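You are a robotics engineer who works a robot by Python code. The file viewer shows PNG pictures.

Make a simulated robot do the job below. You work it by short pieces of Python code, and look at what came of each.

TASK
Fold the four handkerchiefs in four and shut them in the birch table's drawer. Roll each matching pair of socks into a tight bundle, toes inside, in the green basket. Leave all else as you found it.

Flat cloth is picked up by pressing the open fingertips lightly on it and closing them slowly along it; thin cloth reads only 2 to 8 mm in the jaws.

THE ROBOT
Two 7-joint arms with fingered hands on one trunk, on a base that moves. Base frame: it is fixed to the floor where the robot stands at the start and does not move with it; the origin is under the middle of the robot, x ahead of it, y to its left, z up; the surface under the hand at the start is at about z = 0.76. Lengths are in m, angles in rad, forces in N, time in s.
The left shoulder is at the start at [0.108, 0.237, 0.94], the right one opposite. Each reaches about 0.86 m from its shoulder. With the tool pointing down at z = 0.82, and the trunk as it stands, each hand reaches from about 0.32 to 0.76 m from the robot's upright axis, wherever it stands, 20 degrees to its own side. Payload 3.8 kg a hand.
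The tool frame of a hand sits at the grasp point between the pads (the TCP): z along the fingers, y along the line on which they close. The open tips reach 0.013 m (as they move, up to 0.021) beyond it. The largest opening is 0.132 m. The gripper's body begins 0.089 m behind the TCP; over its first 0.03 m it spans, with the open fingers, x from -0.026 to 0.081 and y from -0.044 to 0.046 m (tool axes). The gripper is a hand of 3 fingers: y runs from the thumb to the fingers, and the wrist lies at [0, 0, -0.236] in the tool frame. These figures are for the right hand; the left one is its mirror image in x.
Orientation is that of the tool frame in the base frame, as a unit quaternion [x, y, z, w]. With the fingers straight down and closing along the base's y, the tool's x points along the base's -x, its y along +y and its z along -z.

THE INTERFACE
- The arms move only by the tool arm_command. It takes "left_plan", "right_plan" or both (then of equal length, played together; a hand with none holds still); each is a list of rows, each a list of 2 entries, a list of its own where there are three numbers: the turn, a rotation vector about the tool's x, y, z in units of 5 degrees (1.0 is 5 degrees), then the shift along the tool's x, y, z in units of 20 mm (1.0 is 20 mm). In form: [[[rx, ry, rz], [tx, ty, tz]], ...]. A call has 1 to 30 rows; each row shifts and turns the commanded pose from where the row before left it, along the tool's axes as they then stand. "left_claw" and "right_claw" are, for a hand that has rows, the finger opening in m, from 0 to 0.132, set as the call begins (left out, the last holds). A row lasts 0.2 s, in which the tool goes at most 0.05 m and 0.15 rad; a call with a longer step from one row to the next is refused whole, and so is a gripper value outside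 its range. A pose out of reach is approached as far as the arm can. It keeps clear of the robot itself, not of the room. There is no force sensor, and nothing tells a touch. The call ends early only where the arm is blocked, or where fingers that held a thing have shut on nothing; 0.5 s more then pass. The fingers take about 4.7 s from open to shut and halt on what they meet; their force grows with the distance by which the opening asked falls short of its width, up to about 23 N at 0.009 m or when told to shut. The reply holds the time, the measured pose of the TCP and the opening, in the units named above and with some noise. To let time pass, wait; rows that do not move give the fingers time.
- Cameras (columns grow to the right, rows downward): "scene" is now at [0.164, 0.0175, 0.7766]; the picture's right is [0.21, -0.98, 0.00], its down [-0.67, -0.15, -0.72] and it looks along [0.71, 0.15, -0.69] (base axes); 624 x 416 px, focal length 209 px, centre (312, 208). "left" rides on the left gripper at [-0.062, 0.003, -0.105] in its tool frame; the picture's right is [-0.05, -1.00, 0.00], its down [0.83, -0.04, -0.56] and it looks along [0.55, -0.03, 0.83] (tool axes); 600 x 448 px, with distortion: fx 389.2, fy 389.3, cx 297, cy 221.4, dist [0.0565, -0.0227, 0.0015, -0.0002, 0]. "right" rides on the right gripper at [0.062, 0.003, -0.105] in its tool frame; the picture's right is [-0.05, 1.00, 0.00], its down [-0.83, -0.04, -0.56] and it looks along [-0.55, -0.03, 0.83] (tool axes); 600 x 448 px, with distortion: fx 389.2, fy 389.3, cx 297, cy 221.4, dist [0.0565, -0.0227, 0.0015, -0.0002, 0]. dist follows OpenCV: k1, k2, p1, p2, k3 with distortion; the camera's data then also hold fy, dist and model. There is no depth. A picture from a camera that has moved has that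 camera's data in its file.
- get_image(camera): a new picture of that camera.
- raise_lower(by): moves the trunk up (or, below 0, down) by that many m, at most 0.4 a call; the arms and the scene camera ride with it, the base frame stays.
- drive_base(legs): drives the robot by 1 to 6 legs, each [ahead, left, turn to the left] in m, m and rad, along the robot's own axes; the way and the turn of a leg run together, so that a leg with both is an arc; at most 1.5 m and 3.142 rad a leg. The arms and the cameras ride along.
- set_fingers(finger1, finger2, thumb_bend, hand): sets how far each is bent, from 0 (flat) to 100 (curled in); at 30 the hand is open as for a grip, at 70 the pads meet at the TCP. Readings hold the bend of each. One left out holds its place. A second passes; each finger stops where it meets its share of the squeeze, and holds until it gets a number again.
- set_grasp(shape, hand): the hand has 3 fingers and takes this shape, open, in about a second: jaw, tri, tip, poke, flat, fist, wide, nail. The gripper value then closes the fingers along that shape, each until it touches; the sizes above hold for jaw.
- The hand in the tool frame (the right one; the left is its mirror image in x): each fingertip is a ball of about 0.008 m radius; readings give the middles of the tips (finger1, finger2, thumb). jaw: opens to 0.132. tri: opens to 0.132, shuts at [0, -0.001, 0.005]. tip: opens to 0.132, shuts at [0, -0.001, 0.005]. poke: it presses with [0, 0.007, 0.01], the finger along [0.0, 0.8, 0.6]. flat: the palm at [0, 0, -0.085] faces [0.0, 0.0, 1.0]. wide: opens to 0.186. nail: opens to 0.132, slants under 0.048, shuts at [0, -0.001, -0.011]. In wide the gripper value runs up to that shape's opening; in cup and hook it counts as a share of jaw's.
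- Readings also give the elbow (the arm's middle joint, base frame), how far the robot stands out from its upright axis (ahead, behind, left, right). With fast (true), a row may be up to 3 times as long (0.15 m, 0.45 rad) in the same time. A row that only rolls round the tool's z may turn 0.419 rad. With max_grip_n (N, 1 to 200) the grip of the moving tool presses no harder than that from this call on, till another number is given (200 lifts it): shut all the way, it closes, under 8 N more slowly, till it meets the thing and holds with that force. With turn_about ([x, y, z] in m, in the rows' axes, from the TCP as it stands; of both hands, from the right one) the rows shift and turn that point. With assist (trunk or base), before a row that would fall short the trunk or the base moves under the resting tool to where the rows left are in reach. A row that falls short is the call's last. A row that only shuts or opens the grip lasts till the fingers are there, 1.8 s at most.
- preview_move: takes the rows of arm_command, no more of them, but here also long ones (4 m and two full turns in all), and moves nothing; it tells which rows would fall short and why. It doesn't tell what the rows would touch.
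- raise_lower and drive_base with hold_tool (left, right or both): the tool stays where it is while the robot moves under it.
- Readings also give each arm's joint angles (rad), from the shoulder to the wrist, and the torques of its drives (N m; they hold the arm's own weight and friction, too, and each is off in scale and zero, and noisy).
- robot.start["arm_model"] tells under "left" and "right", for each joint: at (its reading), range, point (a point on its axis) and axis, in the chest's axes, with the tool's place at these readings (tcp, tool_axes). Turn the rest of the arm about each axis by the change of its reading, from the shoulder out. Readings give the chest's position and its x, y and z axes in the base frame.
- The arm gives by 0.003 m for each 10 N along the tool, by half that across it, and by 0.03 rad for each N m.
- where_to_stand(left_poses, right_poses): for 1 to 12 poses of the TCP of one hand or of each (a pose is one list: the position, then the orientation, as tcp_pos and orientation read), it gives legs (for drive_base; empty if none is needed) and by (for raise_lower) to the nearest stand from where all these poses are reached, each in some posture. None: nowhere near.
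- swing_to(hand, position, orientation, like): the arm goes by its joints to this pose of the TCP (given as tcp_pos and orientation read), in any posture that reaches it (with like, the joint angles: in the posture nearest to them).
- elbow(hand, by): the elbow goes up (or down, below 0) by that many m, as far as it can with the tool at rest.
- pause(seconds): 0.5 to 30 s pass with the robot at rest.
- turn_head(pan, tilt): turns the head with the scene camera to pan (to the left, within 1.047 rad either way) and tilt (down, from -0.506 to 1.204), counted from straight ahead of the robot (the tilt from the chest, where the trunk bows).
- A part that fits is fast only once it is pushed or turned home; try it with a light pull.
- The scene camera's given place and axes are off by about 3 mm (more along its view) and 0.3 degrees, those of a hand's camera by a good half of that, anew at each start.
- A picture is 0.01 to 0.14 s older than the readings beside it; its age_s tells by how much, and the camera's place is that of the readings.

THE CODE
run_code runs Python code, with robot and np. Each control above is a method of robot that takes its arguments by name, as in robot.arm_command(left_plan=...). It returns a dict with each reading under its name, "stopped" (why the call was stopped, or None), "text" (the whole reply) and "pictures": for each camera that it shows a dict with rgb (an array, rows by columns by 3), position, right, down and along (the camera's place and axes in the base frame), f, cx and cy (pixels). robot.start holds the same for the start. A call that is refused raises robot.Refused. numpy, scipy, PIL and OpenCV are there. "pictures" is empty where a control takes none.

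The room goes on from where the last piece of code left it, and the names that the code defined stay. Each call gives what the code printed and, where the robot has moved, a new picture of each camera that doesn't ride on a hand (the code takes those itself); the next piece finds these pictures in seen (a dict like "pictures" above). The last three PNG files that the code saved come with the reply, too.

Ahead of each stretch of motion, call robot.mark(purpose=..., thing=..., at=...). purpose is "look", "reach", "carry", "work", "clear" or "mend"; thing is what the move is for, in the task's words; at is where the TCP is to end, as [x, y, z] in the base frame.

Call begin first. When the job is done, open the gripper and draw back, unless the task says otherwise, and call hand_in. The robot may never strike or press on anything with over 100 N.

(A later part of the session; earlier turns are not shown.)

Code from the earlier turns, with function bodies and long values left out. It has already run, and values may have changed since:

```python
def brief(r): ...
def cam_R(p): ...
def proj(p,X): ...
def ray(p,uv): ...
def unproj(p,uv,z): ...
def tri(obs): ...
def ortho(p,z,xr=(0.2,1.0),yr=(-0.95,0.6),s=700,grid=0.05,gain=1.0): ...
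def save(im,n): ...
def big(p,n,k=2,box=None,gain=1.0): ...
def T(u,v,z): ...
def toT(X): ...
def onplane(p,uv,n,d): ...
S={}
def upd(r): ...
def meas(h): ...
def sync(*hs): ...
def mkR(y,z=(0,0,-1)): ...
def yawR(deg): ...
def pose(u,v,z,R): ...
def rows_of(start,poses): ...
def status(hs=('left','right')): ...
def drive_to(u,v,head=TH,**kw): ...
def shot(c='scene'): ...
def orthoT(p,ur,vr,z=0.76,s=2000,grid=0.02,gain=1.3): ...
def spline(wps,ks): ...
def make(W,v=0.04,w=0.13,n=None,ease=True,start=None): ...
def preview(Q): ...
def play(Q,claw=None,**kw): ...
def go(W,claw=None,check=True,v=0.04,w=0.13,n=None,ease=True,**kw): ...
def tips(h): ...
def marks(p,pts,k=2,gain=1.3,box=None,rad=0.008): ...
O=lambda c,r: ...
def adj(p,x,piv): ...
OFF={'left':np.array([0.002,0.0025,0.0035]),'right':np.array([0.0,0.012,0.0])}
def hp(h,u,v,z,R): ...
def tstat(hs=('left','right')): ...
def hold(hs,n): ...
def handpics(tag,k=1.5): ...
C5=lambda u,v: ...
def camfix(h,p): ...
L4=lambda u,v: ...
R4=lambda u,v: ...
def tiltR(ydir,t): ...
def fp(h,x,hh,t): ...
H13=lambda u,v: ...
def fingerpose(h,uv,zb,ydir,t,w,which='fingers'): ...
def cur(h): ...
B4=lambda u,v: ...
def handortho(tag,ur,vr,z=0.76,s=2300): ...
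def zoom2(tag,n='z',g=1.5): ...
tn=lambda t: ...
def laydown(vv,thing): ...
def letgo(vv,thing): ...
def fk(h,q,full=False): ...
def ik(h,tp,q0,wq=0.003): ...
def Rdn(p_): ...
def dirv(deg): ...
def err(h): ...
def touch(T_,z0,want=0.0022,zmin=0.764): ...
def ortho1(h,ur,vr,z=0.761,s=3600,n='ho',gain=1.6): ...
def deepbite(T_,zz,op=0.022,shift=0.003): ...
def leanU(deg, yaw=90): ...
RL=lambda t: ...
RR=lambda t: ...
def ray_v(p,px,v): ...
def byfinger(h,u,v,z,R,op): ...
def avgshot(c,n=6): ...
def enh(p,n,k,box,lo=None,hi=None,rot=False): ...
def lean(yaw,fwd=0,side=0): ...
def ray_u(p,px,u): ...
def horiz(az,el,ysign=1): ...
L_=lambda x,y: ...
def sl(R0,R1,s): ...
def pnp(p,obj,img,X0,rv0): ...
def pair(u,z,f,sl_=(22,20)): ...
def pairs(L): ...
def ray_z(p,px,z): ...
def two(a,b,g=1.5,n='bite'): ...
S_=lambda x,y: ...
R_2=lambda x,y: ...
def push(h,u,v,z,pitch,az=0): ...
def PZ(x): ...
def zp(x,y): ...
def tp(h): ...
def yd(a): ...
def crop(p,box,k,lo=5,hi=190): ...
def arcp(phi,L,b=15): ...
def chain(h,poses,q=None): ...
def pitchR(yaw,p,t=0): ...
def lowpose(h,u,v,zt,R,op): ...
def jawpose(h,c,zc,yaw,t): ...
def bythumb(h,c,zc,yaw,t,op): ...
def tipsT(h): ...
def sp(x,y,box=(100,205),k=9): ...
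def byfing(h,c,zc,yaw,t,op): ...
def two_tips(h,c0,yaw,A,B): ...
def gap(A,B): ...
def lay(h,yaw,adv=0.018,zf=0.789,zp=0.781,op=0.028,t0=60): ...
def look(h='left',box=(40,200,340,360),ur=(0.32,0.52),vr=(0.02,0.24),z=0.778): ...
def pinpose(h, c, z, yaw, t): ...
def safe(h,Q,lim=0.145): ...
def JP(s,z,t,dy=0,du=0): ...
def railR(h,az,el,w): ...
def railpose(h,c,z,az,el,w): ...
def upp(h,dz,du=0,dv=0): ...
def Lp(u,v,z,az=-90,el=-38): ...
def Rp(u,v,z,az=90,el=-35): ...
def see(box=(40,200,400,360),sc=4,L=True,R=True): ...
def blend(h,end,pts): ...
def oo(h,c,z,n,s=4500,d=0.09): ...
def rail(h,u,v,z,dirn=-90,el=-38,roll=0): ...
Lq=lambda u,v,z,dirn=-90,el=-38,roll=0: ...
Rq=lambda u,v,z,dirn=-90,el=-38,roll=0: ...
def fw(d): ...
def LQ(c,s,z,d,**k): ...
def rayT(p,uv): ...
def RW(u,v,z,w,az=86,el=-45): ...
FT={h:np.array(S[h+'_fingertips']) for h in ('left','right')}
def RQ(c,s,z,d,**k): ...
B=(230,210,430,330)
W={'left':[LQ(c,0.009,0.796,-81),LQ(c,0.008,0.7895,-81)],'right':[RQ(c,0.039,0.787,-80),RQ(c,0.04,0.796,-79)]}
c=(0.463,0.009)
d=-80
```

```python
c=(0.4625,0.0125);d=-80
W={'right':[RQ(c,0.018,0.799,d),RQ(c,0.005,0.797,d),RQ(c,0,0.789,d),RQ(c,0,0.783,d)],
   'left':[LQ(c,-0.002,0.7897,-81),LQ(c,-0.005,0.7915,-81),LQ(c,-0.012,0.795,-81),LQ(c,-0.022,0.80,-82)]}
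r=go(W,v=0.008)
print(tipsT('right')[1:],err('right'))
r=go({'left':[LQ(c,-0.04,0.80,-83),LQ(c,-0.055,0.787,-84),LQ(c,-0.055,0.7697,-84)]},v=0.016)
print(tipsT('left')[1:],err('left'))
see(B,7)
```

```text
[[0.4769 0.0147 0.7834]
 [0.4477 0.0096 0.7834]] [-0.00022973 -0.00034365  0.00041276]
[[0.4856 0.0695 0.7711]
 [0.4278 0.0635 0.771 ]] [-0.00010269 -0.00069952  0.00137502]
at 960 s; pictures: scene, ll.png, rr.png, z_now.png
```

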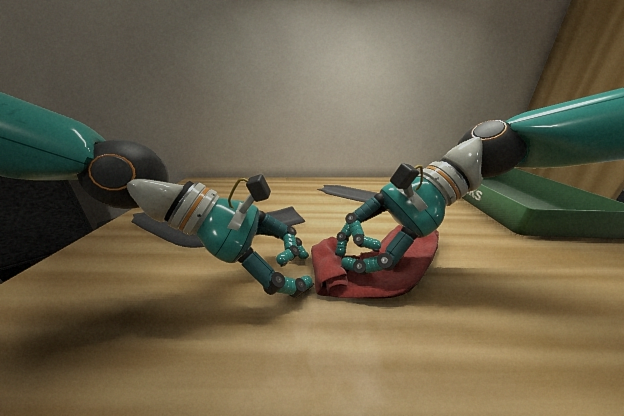

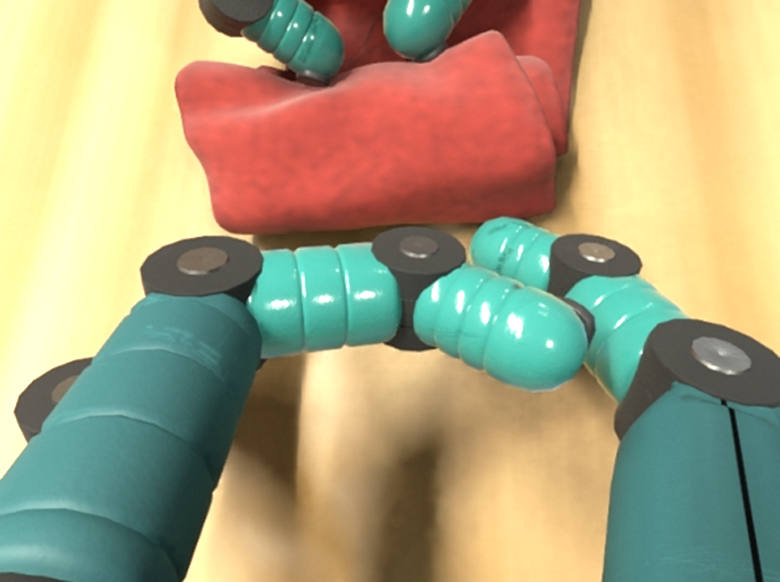

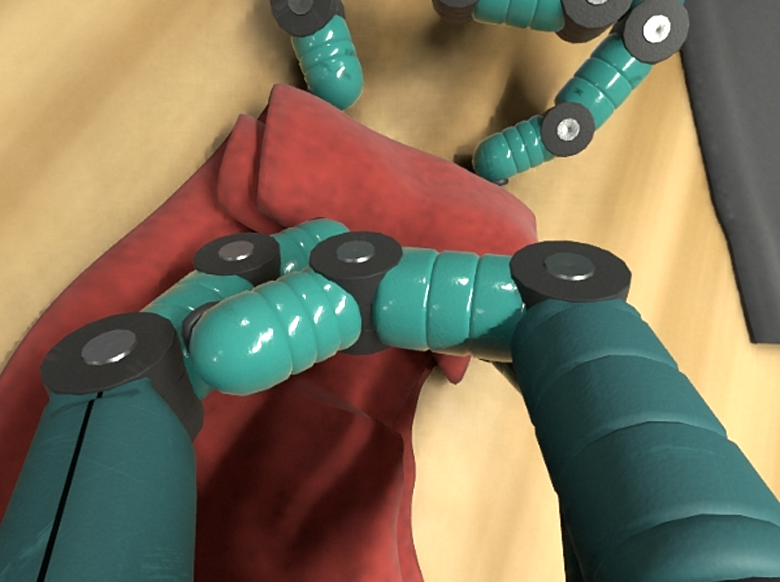

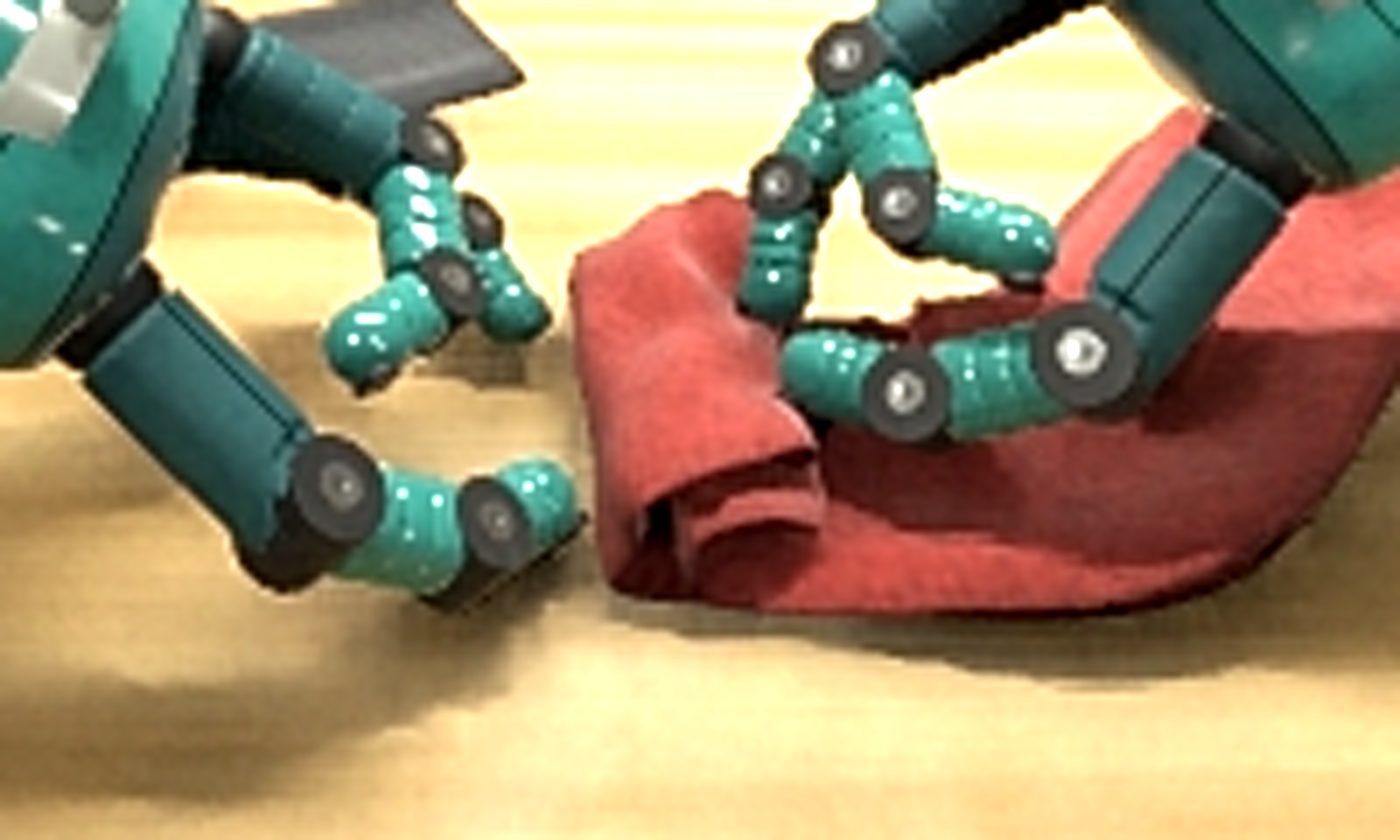

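```python
def flip(c,d0,d1,S_,Z_,RS,RZ,piv=0.03,v=0.008,stop=None):
    """left tips along S_/Z_ while the direction swings d0->d1 about the far tip; right tips give way along RS/RZ"""
    n=len(S_);WLs=[];WRs=[]
    far=np.array(c)+fw(d0+90)*piv
    for i in range(n):
        f=np.clip((i-1)/(n-2),0,1);dd=d0+(d1-d0)*f
        cc=far-fw(dd+90)*piv
        WLs.append(LQ(cc,S_[i],Z_[i],dd))
        WRs.append(None if RS[i] is None else RQ(cc,RS[i],RZ[i],dd))
    k=sum(x is None for x in WRs)
    r=go({'left':WLs[:k]},v=v)
    if r: r=go({'left':WLs[k:stop],'right':WRs[k:stop]},v=v)
    print(tipsT('left')[1:],tipsT('right')[1:],err('left'),err('right'))
    return r
flip(c,-84,-66,[-0.038,-0.031,-0.023,-0.013,0.0,0.014],[0.7697,0.776,0.786,0.795,0.80,0.80],[None,None,None,0.006,0.024,0.044],[0,0,0,0.785,0.783,0.784])
B=(260,200,460,320)
see(B,7)
```

```text
[[ 0.4974  0.0014  0.8016]
 [ 0.4432 -0.0221  0.8012]] [[ 0.4946 -0.0317  0.7851]
 [ 0.4704 -0.0432  0.7854]] [-0.00091269 -0.00085194  0.00117502] [-0.00032484 -0.00058579  0.00071276]
at 965 s; pictures: scene, ll.png, rr.png, z_now.png
```

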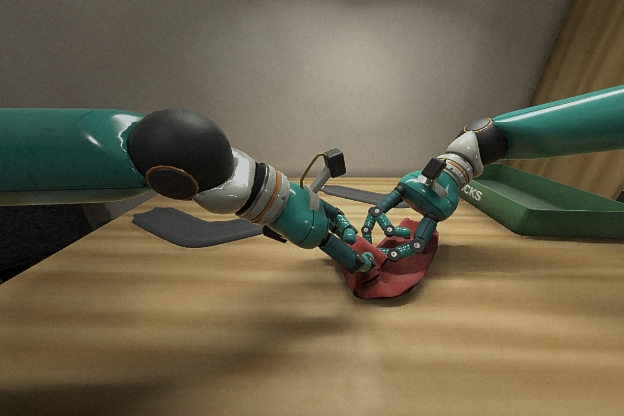

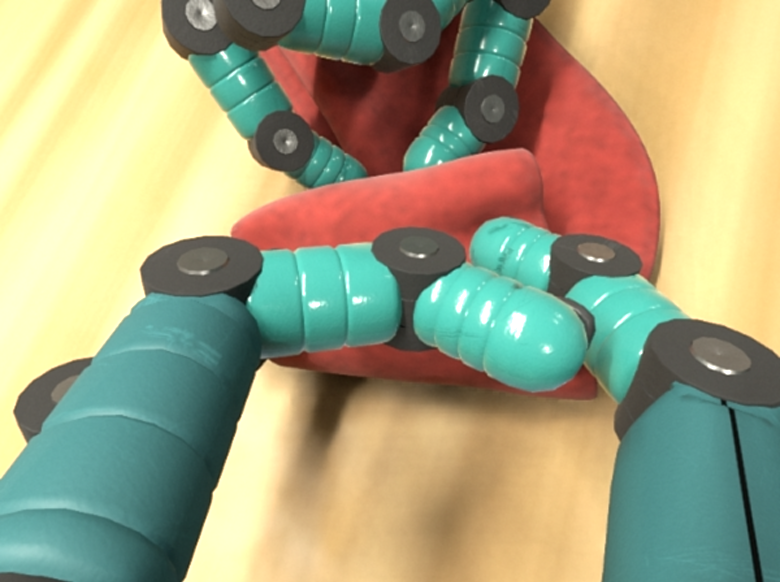

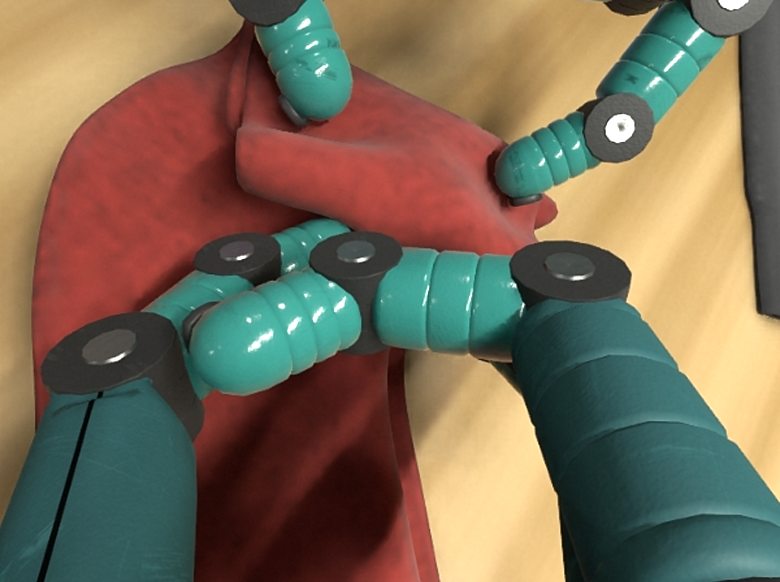

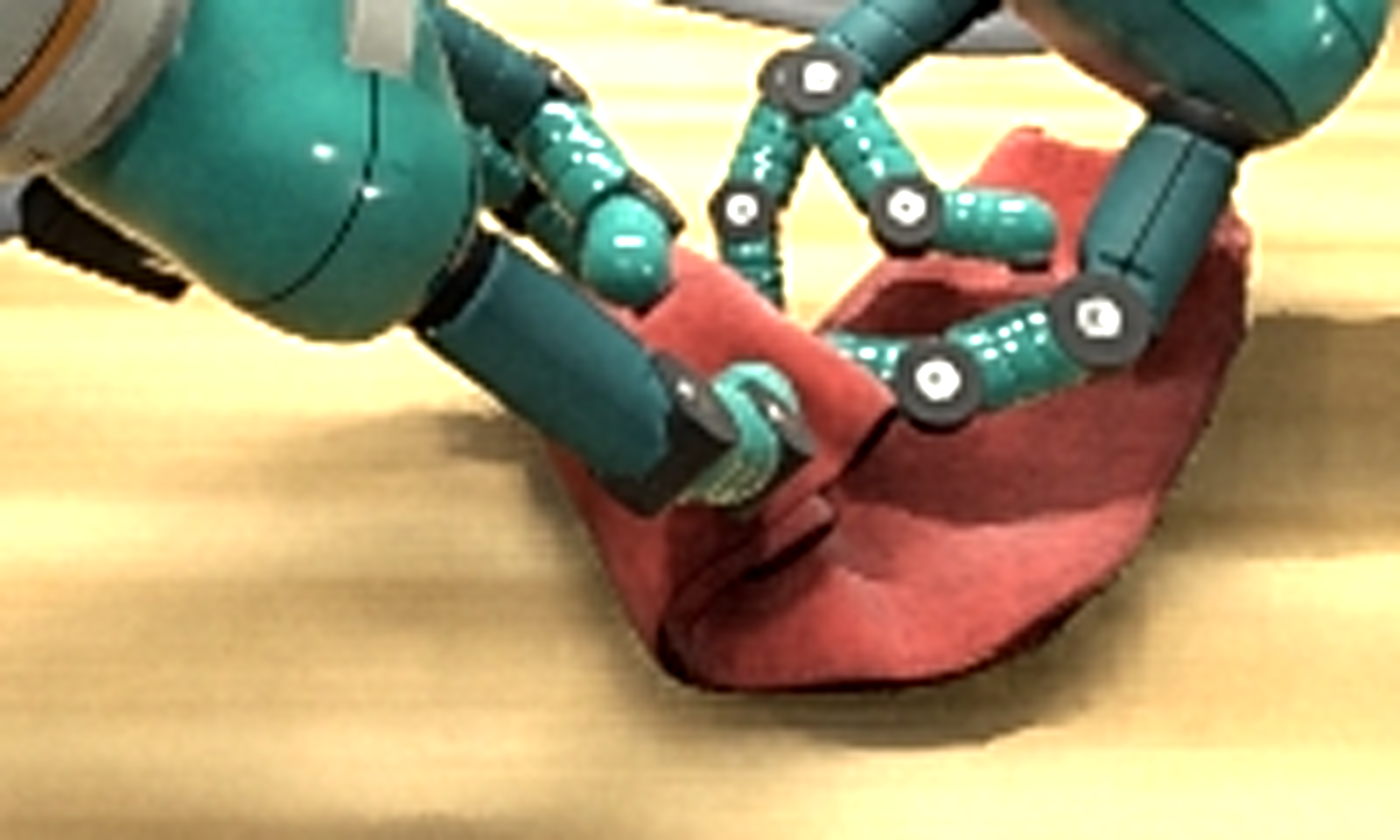

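```python
print(B)
print(tipsT('left'), tipsT('right'))
```

```text
(260, 200, 460, 320)
[[ 0.4337  0.0067  0.8407]
 [ 0.4974  0.0014  0.8016]
 [ 0.4432 -0.0221  0.8012]] [[ 0.4728 -0.0771  0.8214]
 [ 0.4946 -0.0317  0.7851]
 [ 0.4704 -0.0432  0.7854]]
at 965 s; pictures: none, as the robot has not moved
```

```python
see(B,5)
```

```text
at 965 s; pictures: ll.png, rr.png, z_now.png
```

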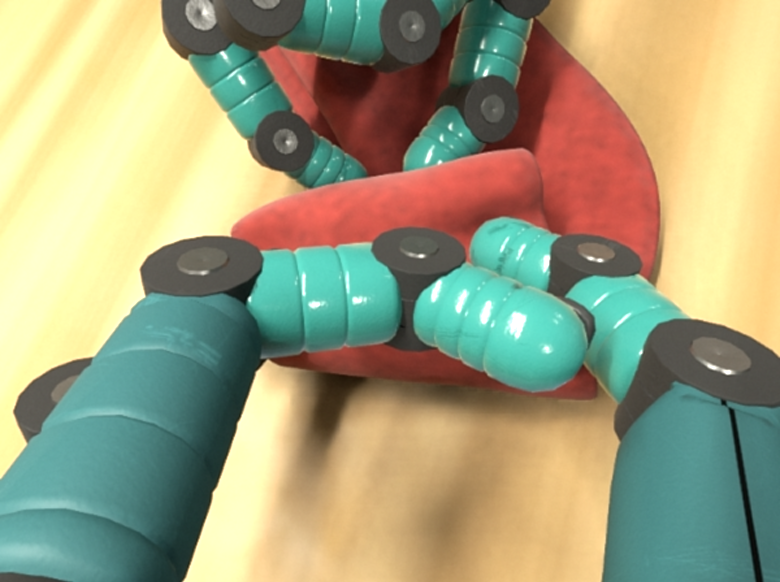

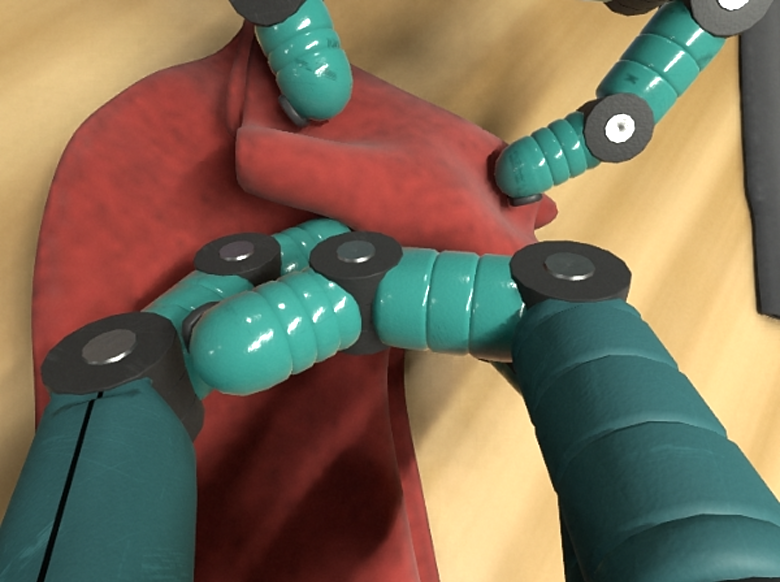

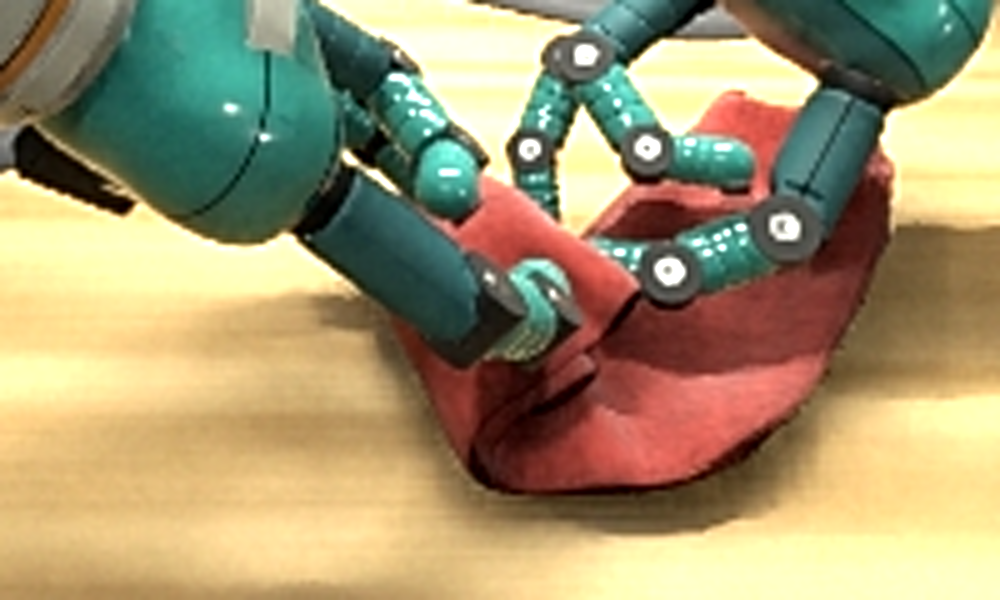

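```python
cl=(tipsT('left')[1]+tipsT('left')[2])/2; cr=(tipsT('right')[1]+tipsT('right')[2])/2
robot.mark(purpose='work',thing='red socks',at=list(T(0.474,-0.017,0.792)))
c=cl[:2]
r=go({'left':[LQ(c,0.003,0.798,-65),LQ(c,0.006,0.7935,-64),LQ(c,0.007,0.790,-63)],'right':[RQ(cr[:2],0.014,0.786,-66),RQ(cr[:2],0.028,0.792,-64),RQ(cr[:2],0.036,0.806,-63)]},v=0.008)
print(tipsT('left')[1:],tipsT('right')[1:],err('left'),err('right'))
see(B,5)
```

```text
[[ 0.4999 -0.0049  0.7914]
 [ 0.4469 -0.0311  0.791 ]] [[ 0.5102 -0.0636  0.8066]
 [ 0.4868 -0.0765  0.8069]] [-0.00066802 -0.00130179  0.00097502] [-0.00034709 -0.00042415  0.00021276]
at 967 s; pictures: scene, ll.png, rr.png, z_now.png
```

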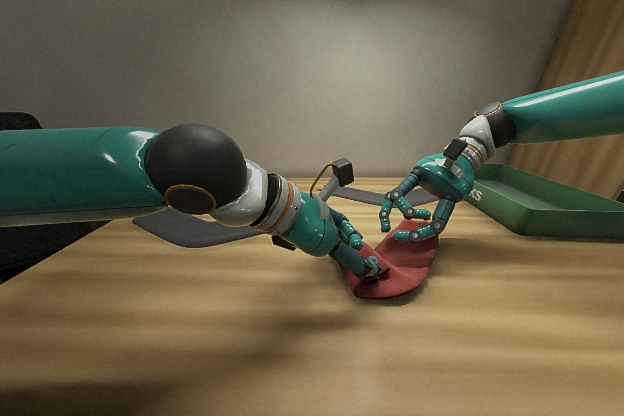

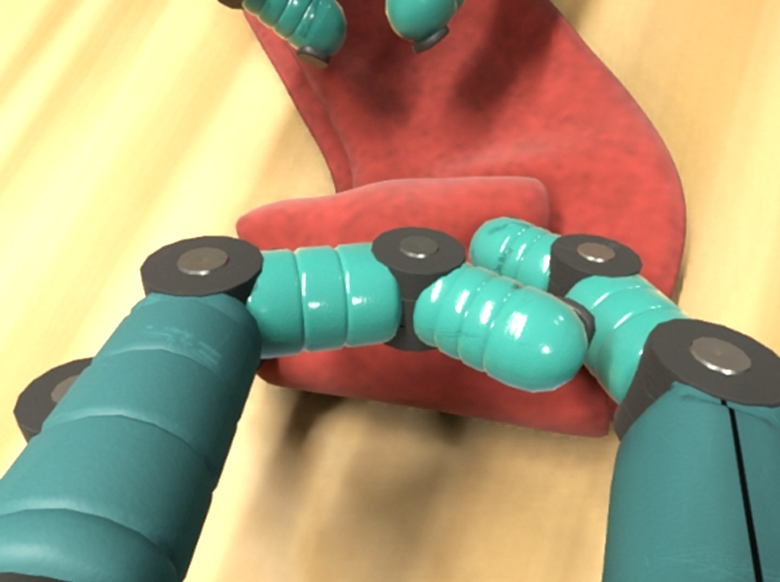

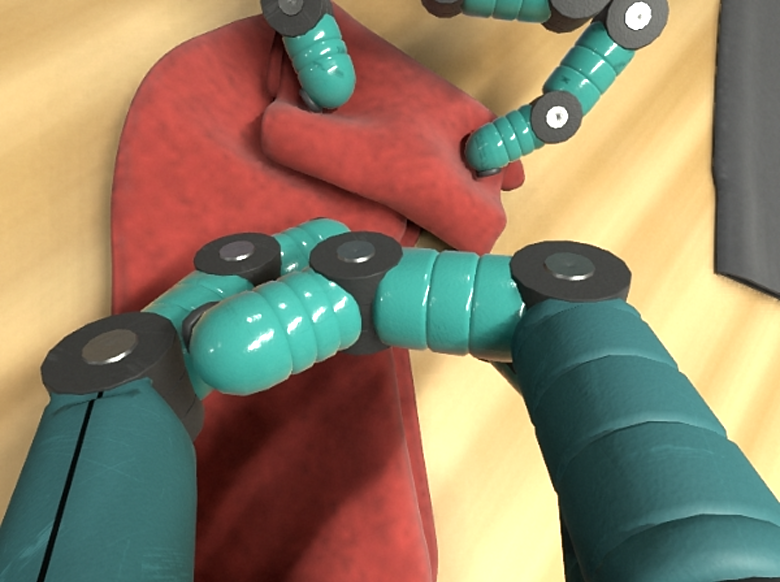

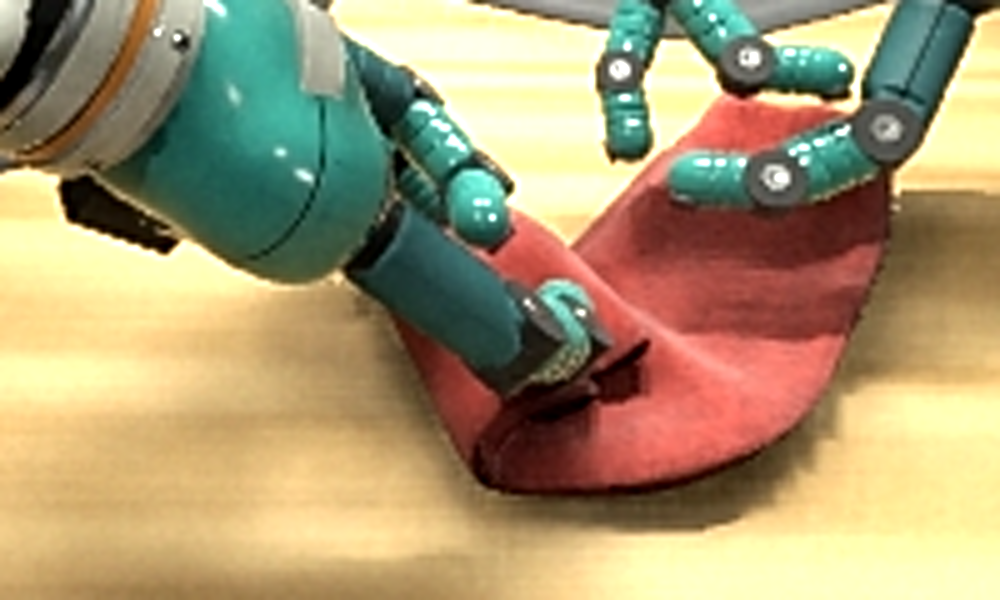

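```python
oo('right',(0.48,-0.04),0.778,'o_r',4000,0.11)
oo('left',(0.48,-0.04),0.778,'o_l',4000,0.11)
```

```text
at 967 s; pictures: o_r.png, o_l.png
```

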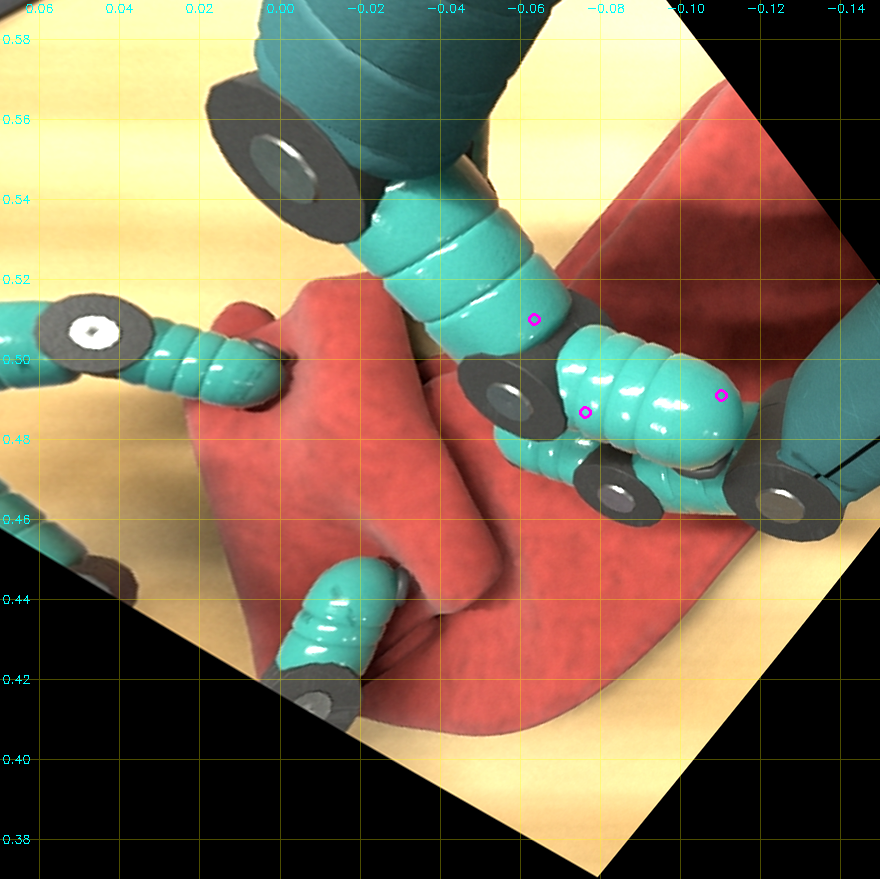

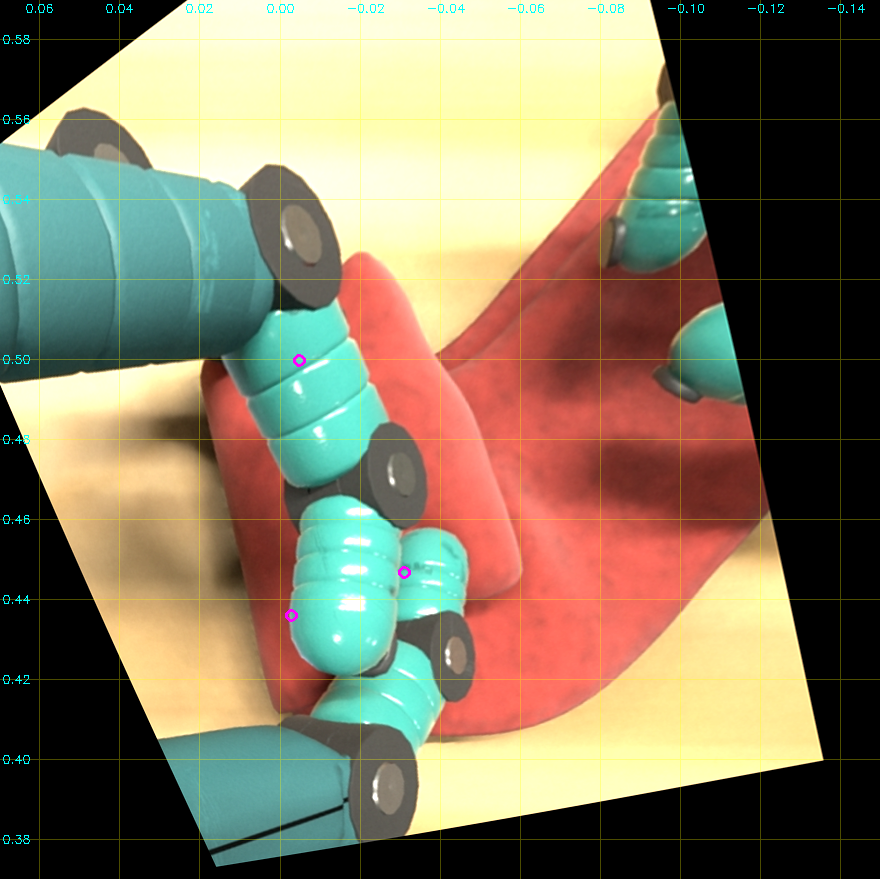

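```python
c=np.array([0.4755,-0.0285])
robot.mark(purpose='work',thing='red socks',at=list(T(c[0],c[1],0.787)))
cl=((tipsT('left')[1]+tipsT('left')[2])/2)[:2]
r=go({'right':[RQ(c,0.016,0.808,-66),RQ(c,0.003,0.802,-67),RQ(c,0.0,0.794,-67),RQ(c,0,0.7868,-67)],
      'left':[LQ(cl,0,0.7905,-63),LQ(cl,-0.001,0.7908,-63),LQ(cl,-0.004,0.793,-64),LQ(cl,-0.008,0.797,-65)]},v=0.009)
print(tipsT('left')[1:],tipsT('right')[1:],err('left'),err('right'))
cb=c+fw(-76+90)*(-0.007)
r=go({'left':[LQ(cb,-0.035,0.803,-68),LQ(cb,-0.058,0.795,-73),LQ(cb,-0.063,0.780,-76),LQ(cb,-0.060,0.7697,-76)]},v=0.014)
print(tipsT('left')[1:],tipsT('right')[1:],err('left'),err('right'))
see(B,5)
```

```text
[[ 4.971e-01  5.000e-04  7.986e-01]
 [ 4.433e-01 -2.400e-02  7.982e-01]] [[ 0.487  -0.0229  0.7873]
 [ 0.4627 -0.0341  0.7876]] [-0.00037629 -0.000884    0.00117502] [-0.00068256  0.00010768  0.00011276]
[[0.4828 0.0333 0.7707]
 [0.4253 0.0198 0.7703]] [[ 0.487  -0.0229  0.7876]
 [ 0.4627 -0.0341  0.7879]] [-0.0006671  -0.00123674  0.00057502] [-0.00068256  0.00010768  0.00041276]
at 971 s; pictures: scene, ll.png, rr.png, z_now.png
```

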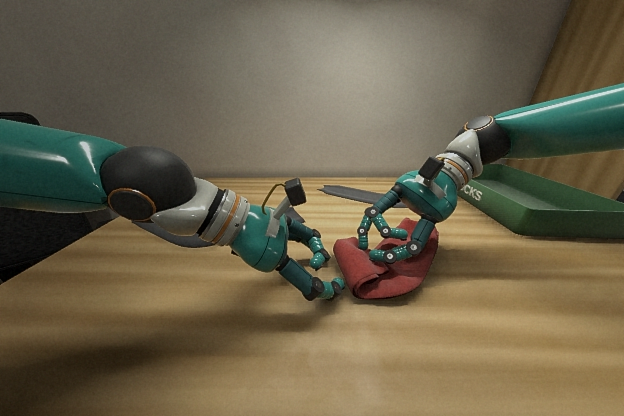

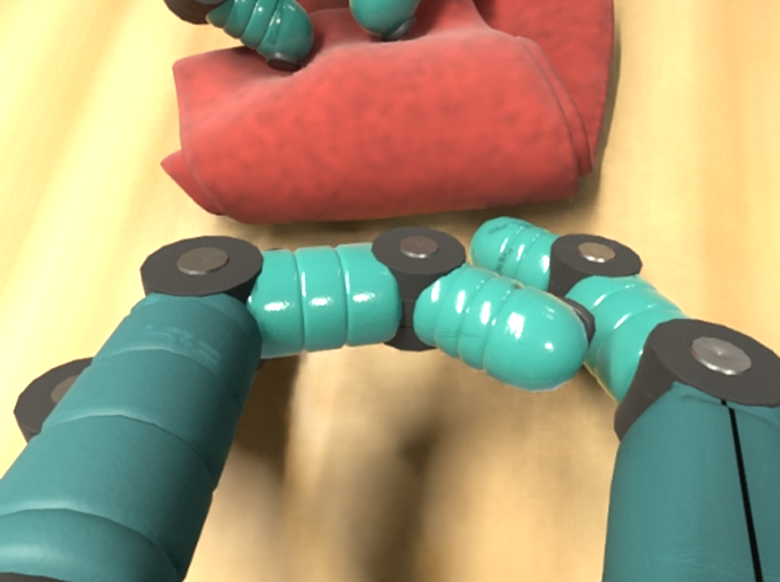

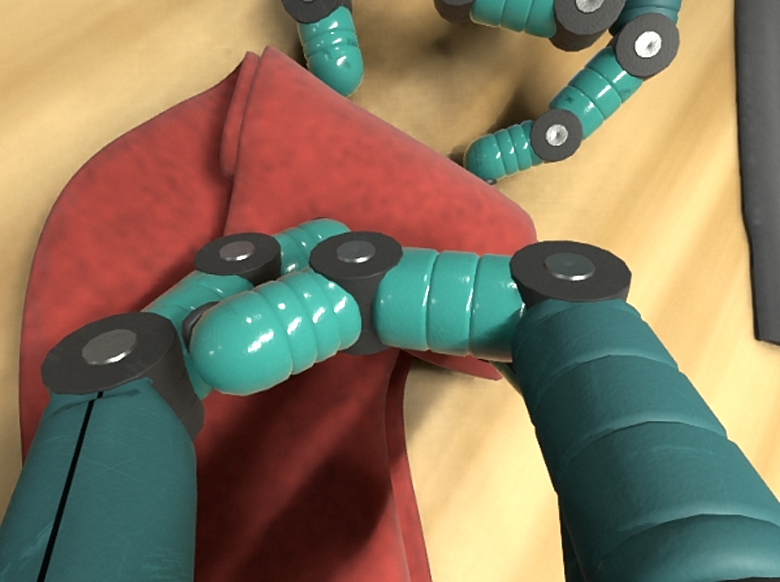

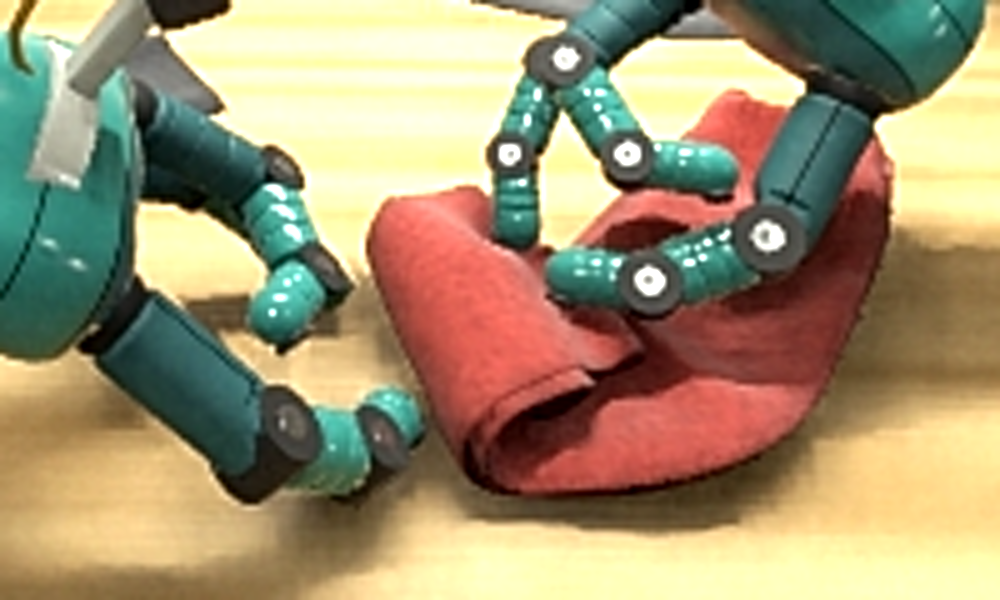

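```python
robot.mark(purpose='work',thing='red socks',at=list(T(0.48,-0.055,0.80)))
cb=c+fw(14)*(-0.005)
flip(cb,-76,-66,[-0.044,-0.037,-0.029,-0.019,-0.005,0.009,0.020],[0.7697,0.776,0.787,0.797,0.8035,0.805,0.8035],
     [None,None,None,0.004,0.020,0.036,0.054],[0,0,0,0.788,0.786,0.785,0.787],piv=0.03)
see(B,5)
```

```text
[[ 0.5067 -0.0423  0.805 ]
 [ 0.4524 -0.0656  0.8047]] [[ 0.5059 -0.0784  0.7879]
 [ 0.4818 -0.09    0.7882]] [-0.00147925 -0.00094923  0.00107502] [-0.00048047 -0.00013648  0.00051276]
at 976 s; pictures: scene, ll.png, rr.png, z_now.png
```

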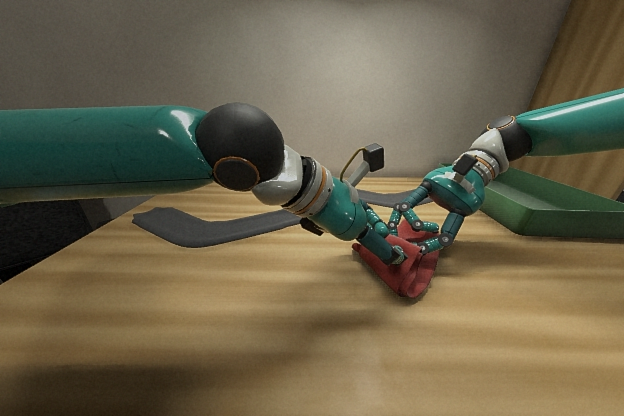

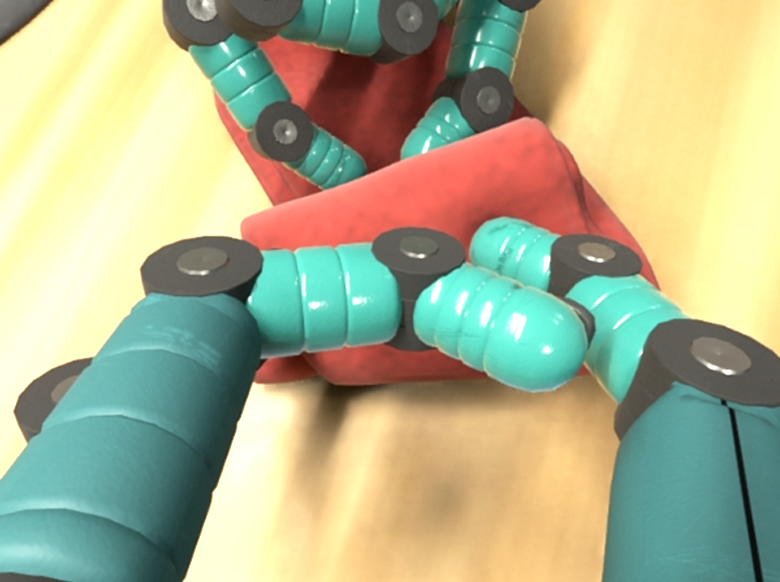

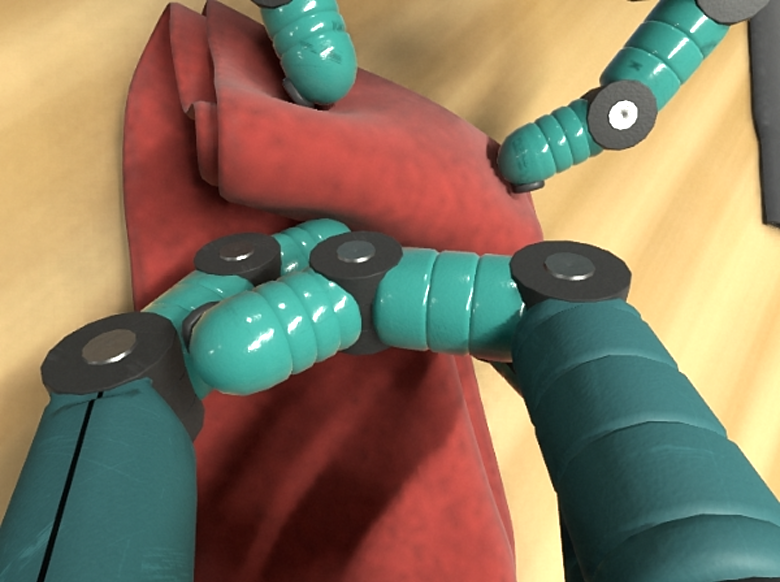

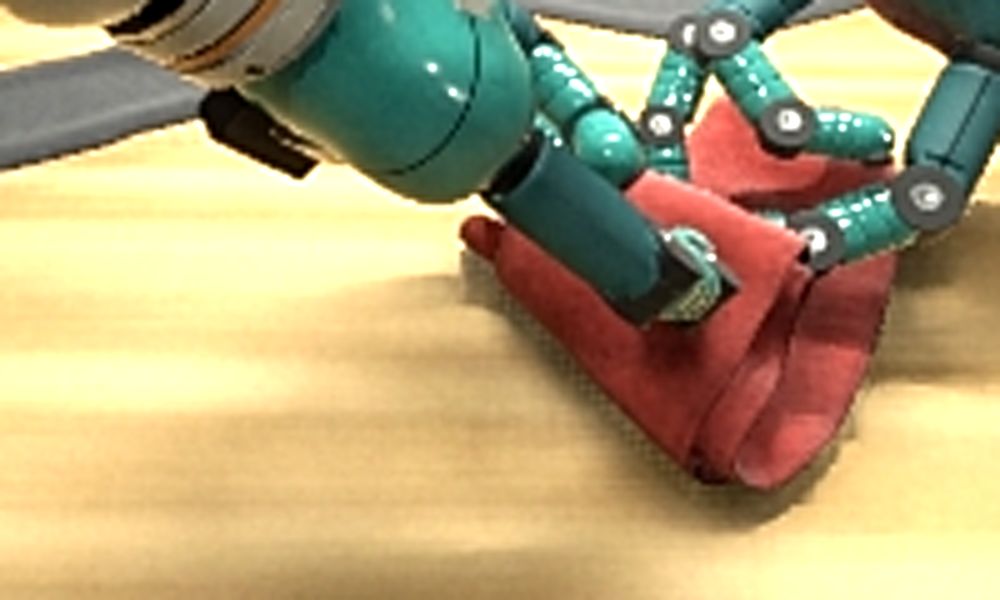

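```python
def mids():
    return ((tipsT('left')[1]+tipsT('left')[2])/2),((tipsT('right')[1]+tipsT('right')[2])/2)
cl,cr=mids();print(cl,cr)
robot.mark(purpose='work',thing='red socks',at=list(T(0.483,-0.061,0.794)))
r=go({'left':[LQ(cl[:2],0.003,0.801,-65),LQ(cl[:2],0.006,0.7965,-63),LQ(cl[:2],0.007,0.793,-61)],'right':[RQ(cr[:2],0.013,0.789,-64),RQ(cr[:2],0.025,0.796,-62),RQ(cr[:2],0.030,0.811,-60)]},v=0.008)
print(tipsT('left')[1:],tipsT('right')[1:],err('left'),err('right'))
oo('right',(0.49,-0.08),0.781,'o_r',4000,0.11)
oo('left',(0.49,-0.08),0.781,'o_l',4000,0.11)
B=(290,190,490,310);see(B,5,L=False,R=False)
```

```text
[ 0.47955 -0.05395  0.80485] [ 0.49385 -0.0842   0.78805]
[[ 0.5083 -0.0474  0.7944]
 [ 0.4561 -0.0752  0.7942]] [[ 0.5206 -0.1042  0.8122]
 [ 0.4973 -0.1173  0.8125]] [-0.00130313 -0.00114515  0.00107502] [ 8.46444241e-05 -5.03725976e-04  8.12755800e-04]
at 978 s; pictures: scene, o_r.png, o_l.png, z_now.png
```

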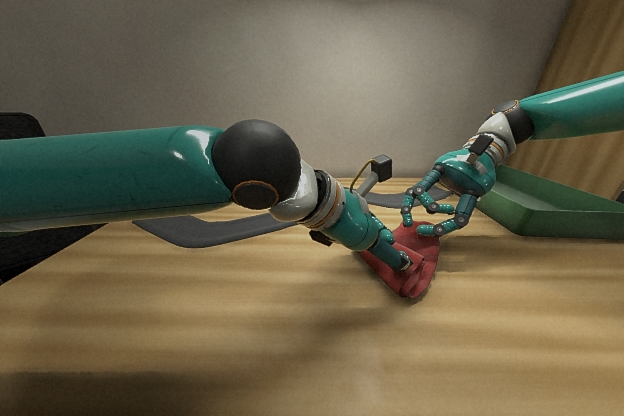

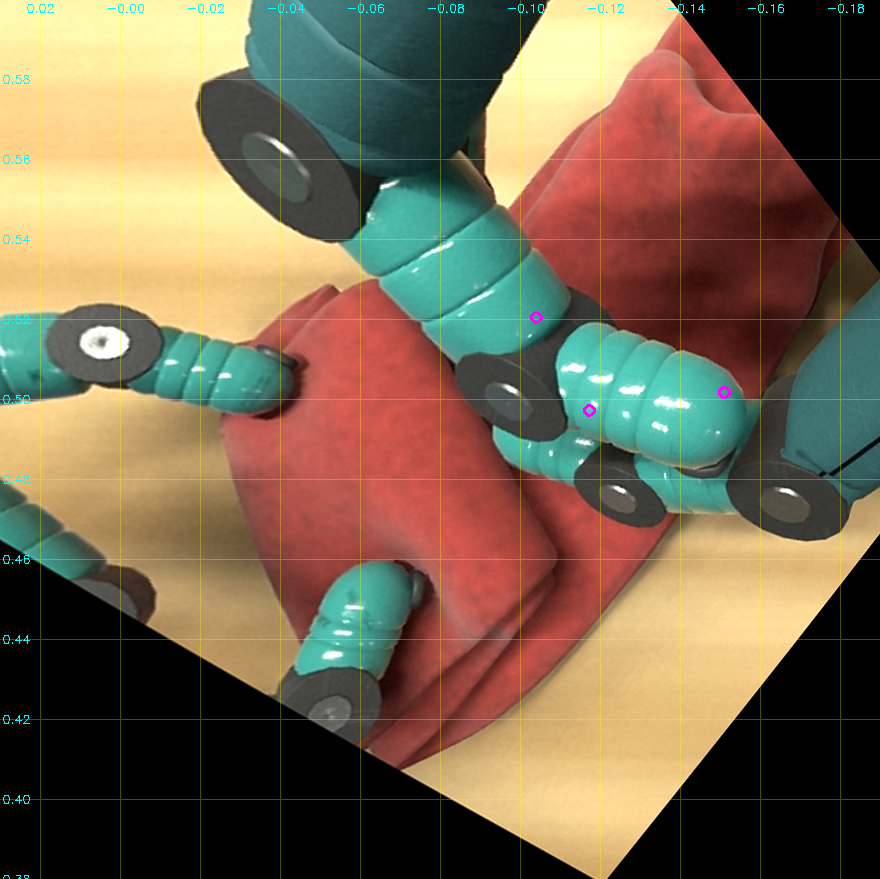

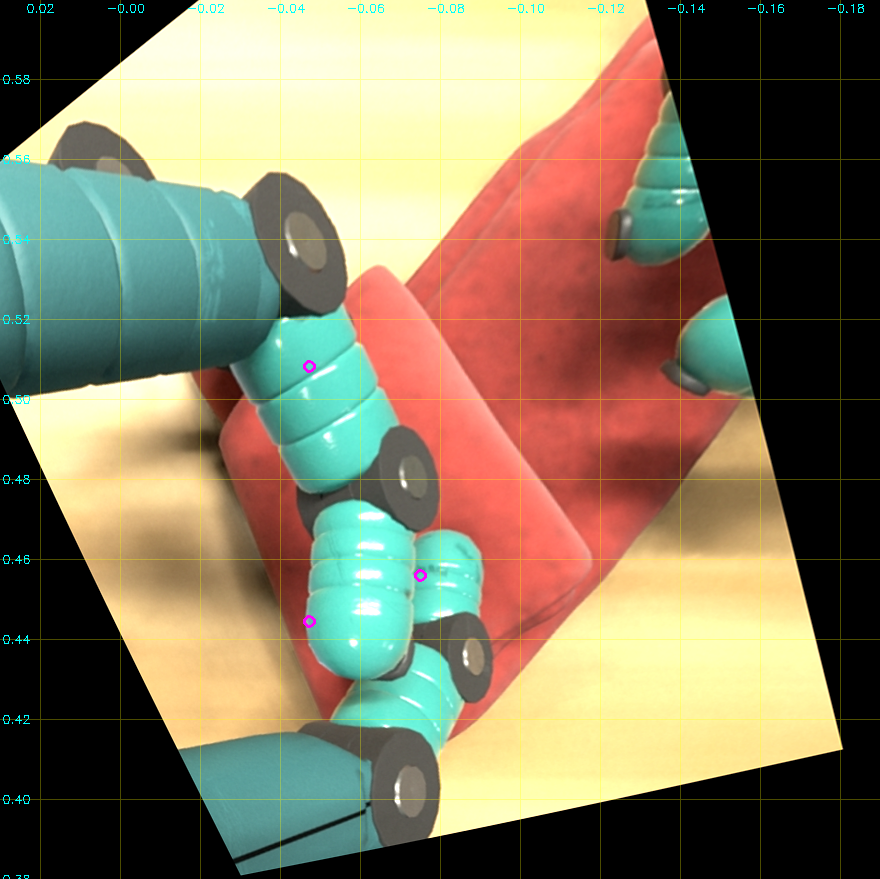

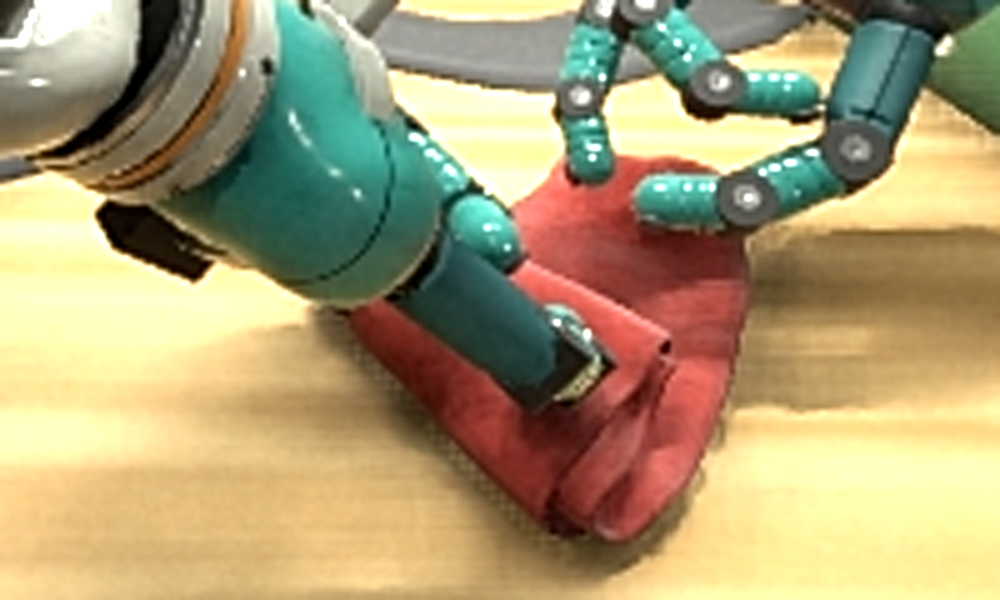

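```python
c=np.array([0.488,-0.0790])
robot.mark(purpose='work',thing='red socks',at=list(T(c[0],c[1],0.79)))
cl,cr=mids();cl=cl[:2]
r=go({'right':[RQ(c,0.018,0.814,-60),RQ(c,0.003,0.808,-60),RQ(c,0.0,0.798,-60),RQ(c,0,0.7895,-60)],
      'left':[LQ(cl,0,0.7935,-61),LQ(cl,0,0.7935,-61),LQ(cl,-0.002,0.7955,-61),LQ(cl,-0.006,0.800,-62)]},v=0.009)
print(tipsT('left')[1:],tipsT('right')[1:],err('left'),err('right'))
cb=c+fw(-66+90)*(-0.011)
r=go({'left':[LQ(cb,-0.040,0.807,-63),LQ(cb,-0.064,0.798,-66),LQ(cb,-0.069,0.781,-67),LQ(cb,-0.066,0.7697,-67)]},v=0.014)
print(tipsT('left')[1:],tipsT('right')[1:],err('left'),err('right'))
see(B,5)
```

```text
[[ 0.5053 -0.0433  0.801 ]
 [ 0.453  -0.0707  0.8006]] [[ 0.4986 -0.0726  0.7902]
 [ 0.4753 -0.0858  0.7905]] [-0.0007807  -0.00096098  0.00057502] [-0.00103872 -0.00016448  0.00031276]
[[ 0.4803 -0.0125  0.7711]
 [ 0.4256 -0.0348  0.7707]] [[ 0.4987 -0.0727  0.7904]
 [ 0.4753 -0.0859  0.7907]] [ 0.00020322 -0.00082065  0.00097502] [-0.0010223  -0.00026312  0.00051276]
at 983 s; pictures: scene, ll.png, rr.png, z_now.png
```

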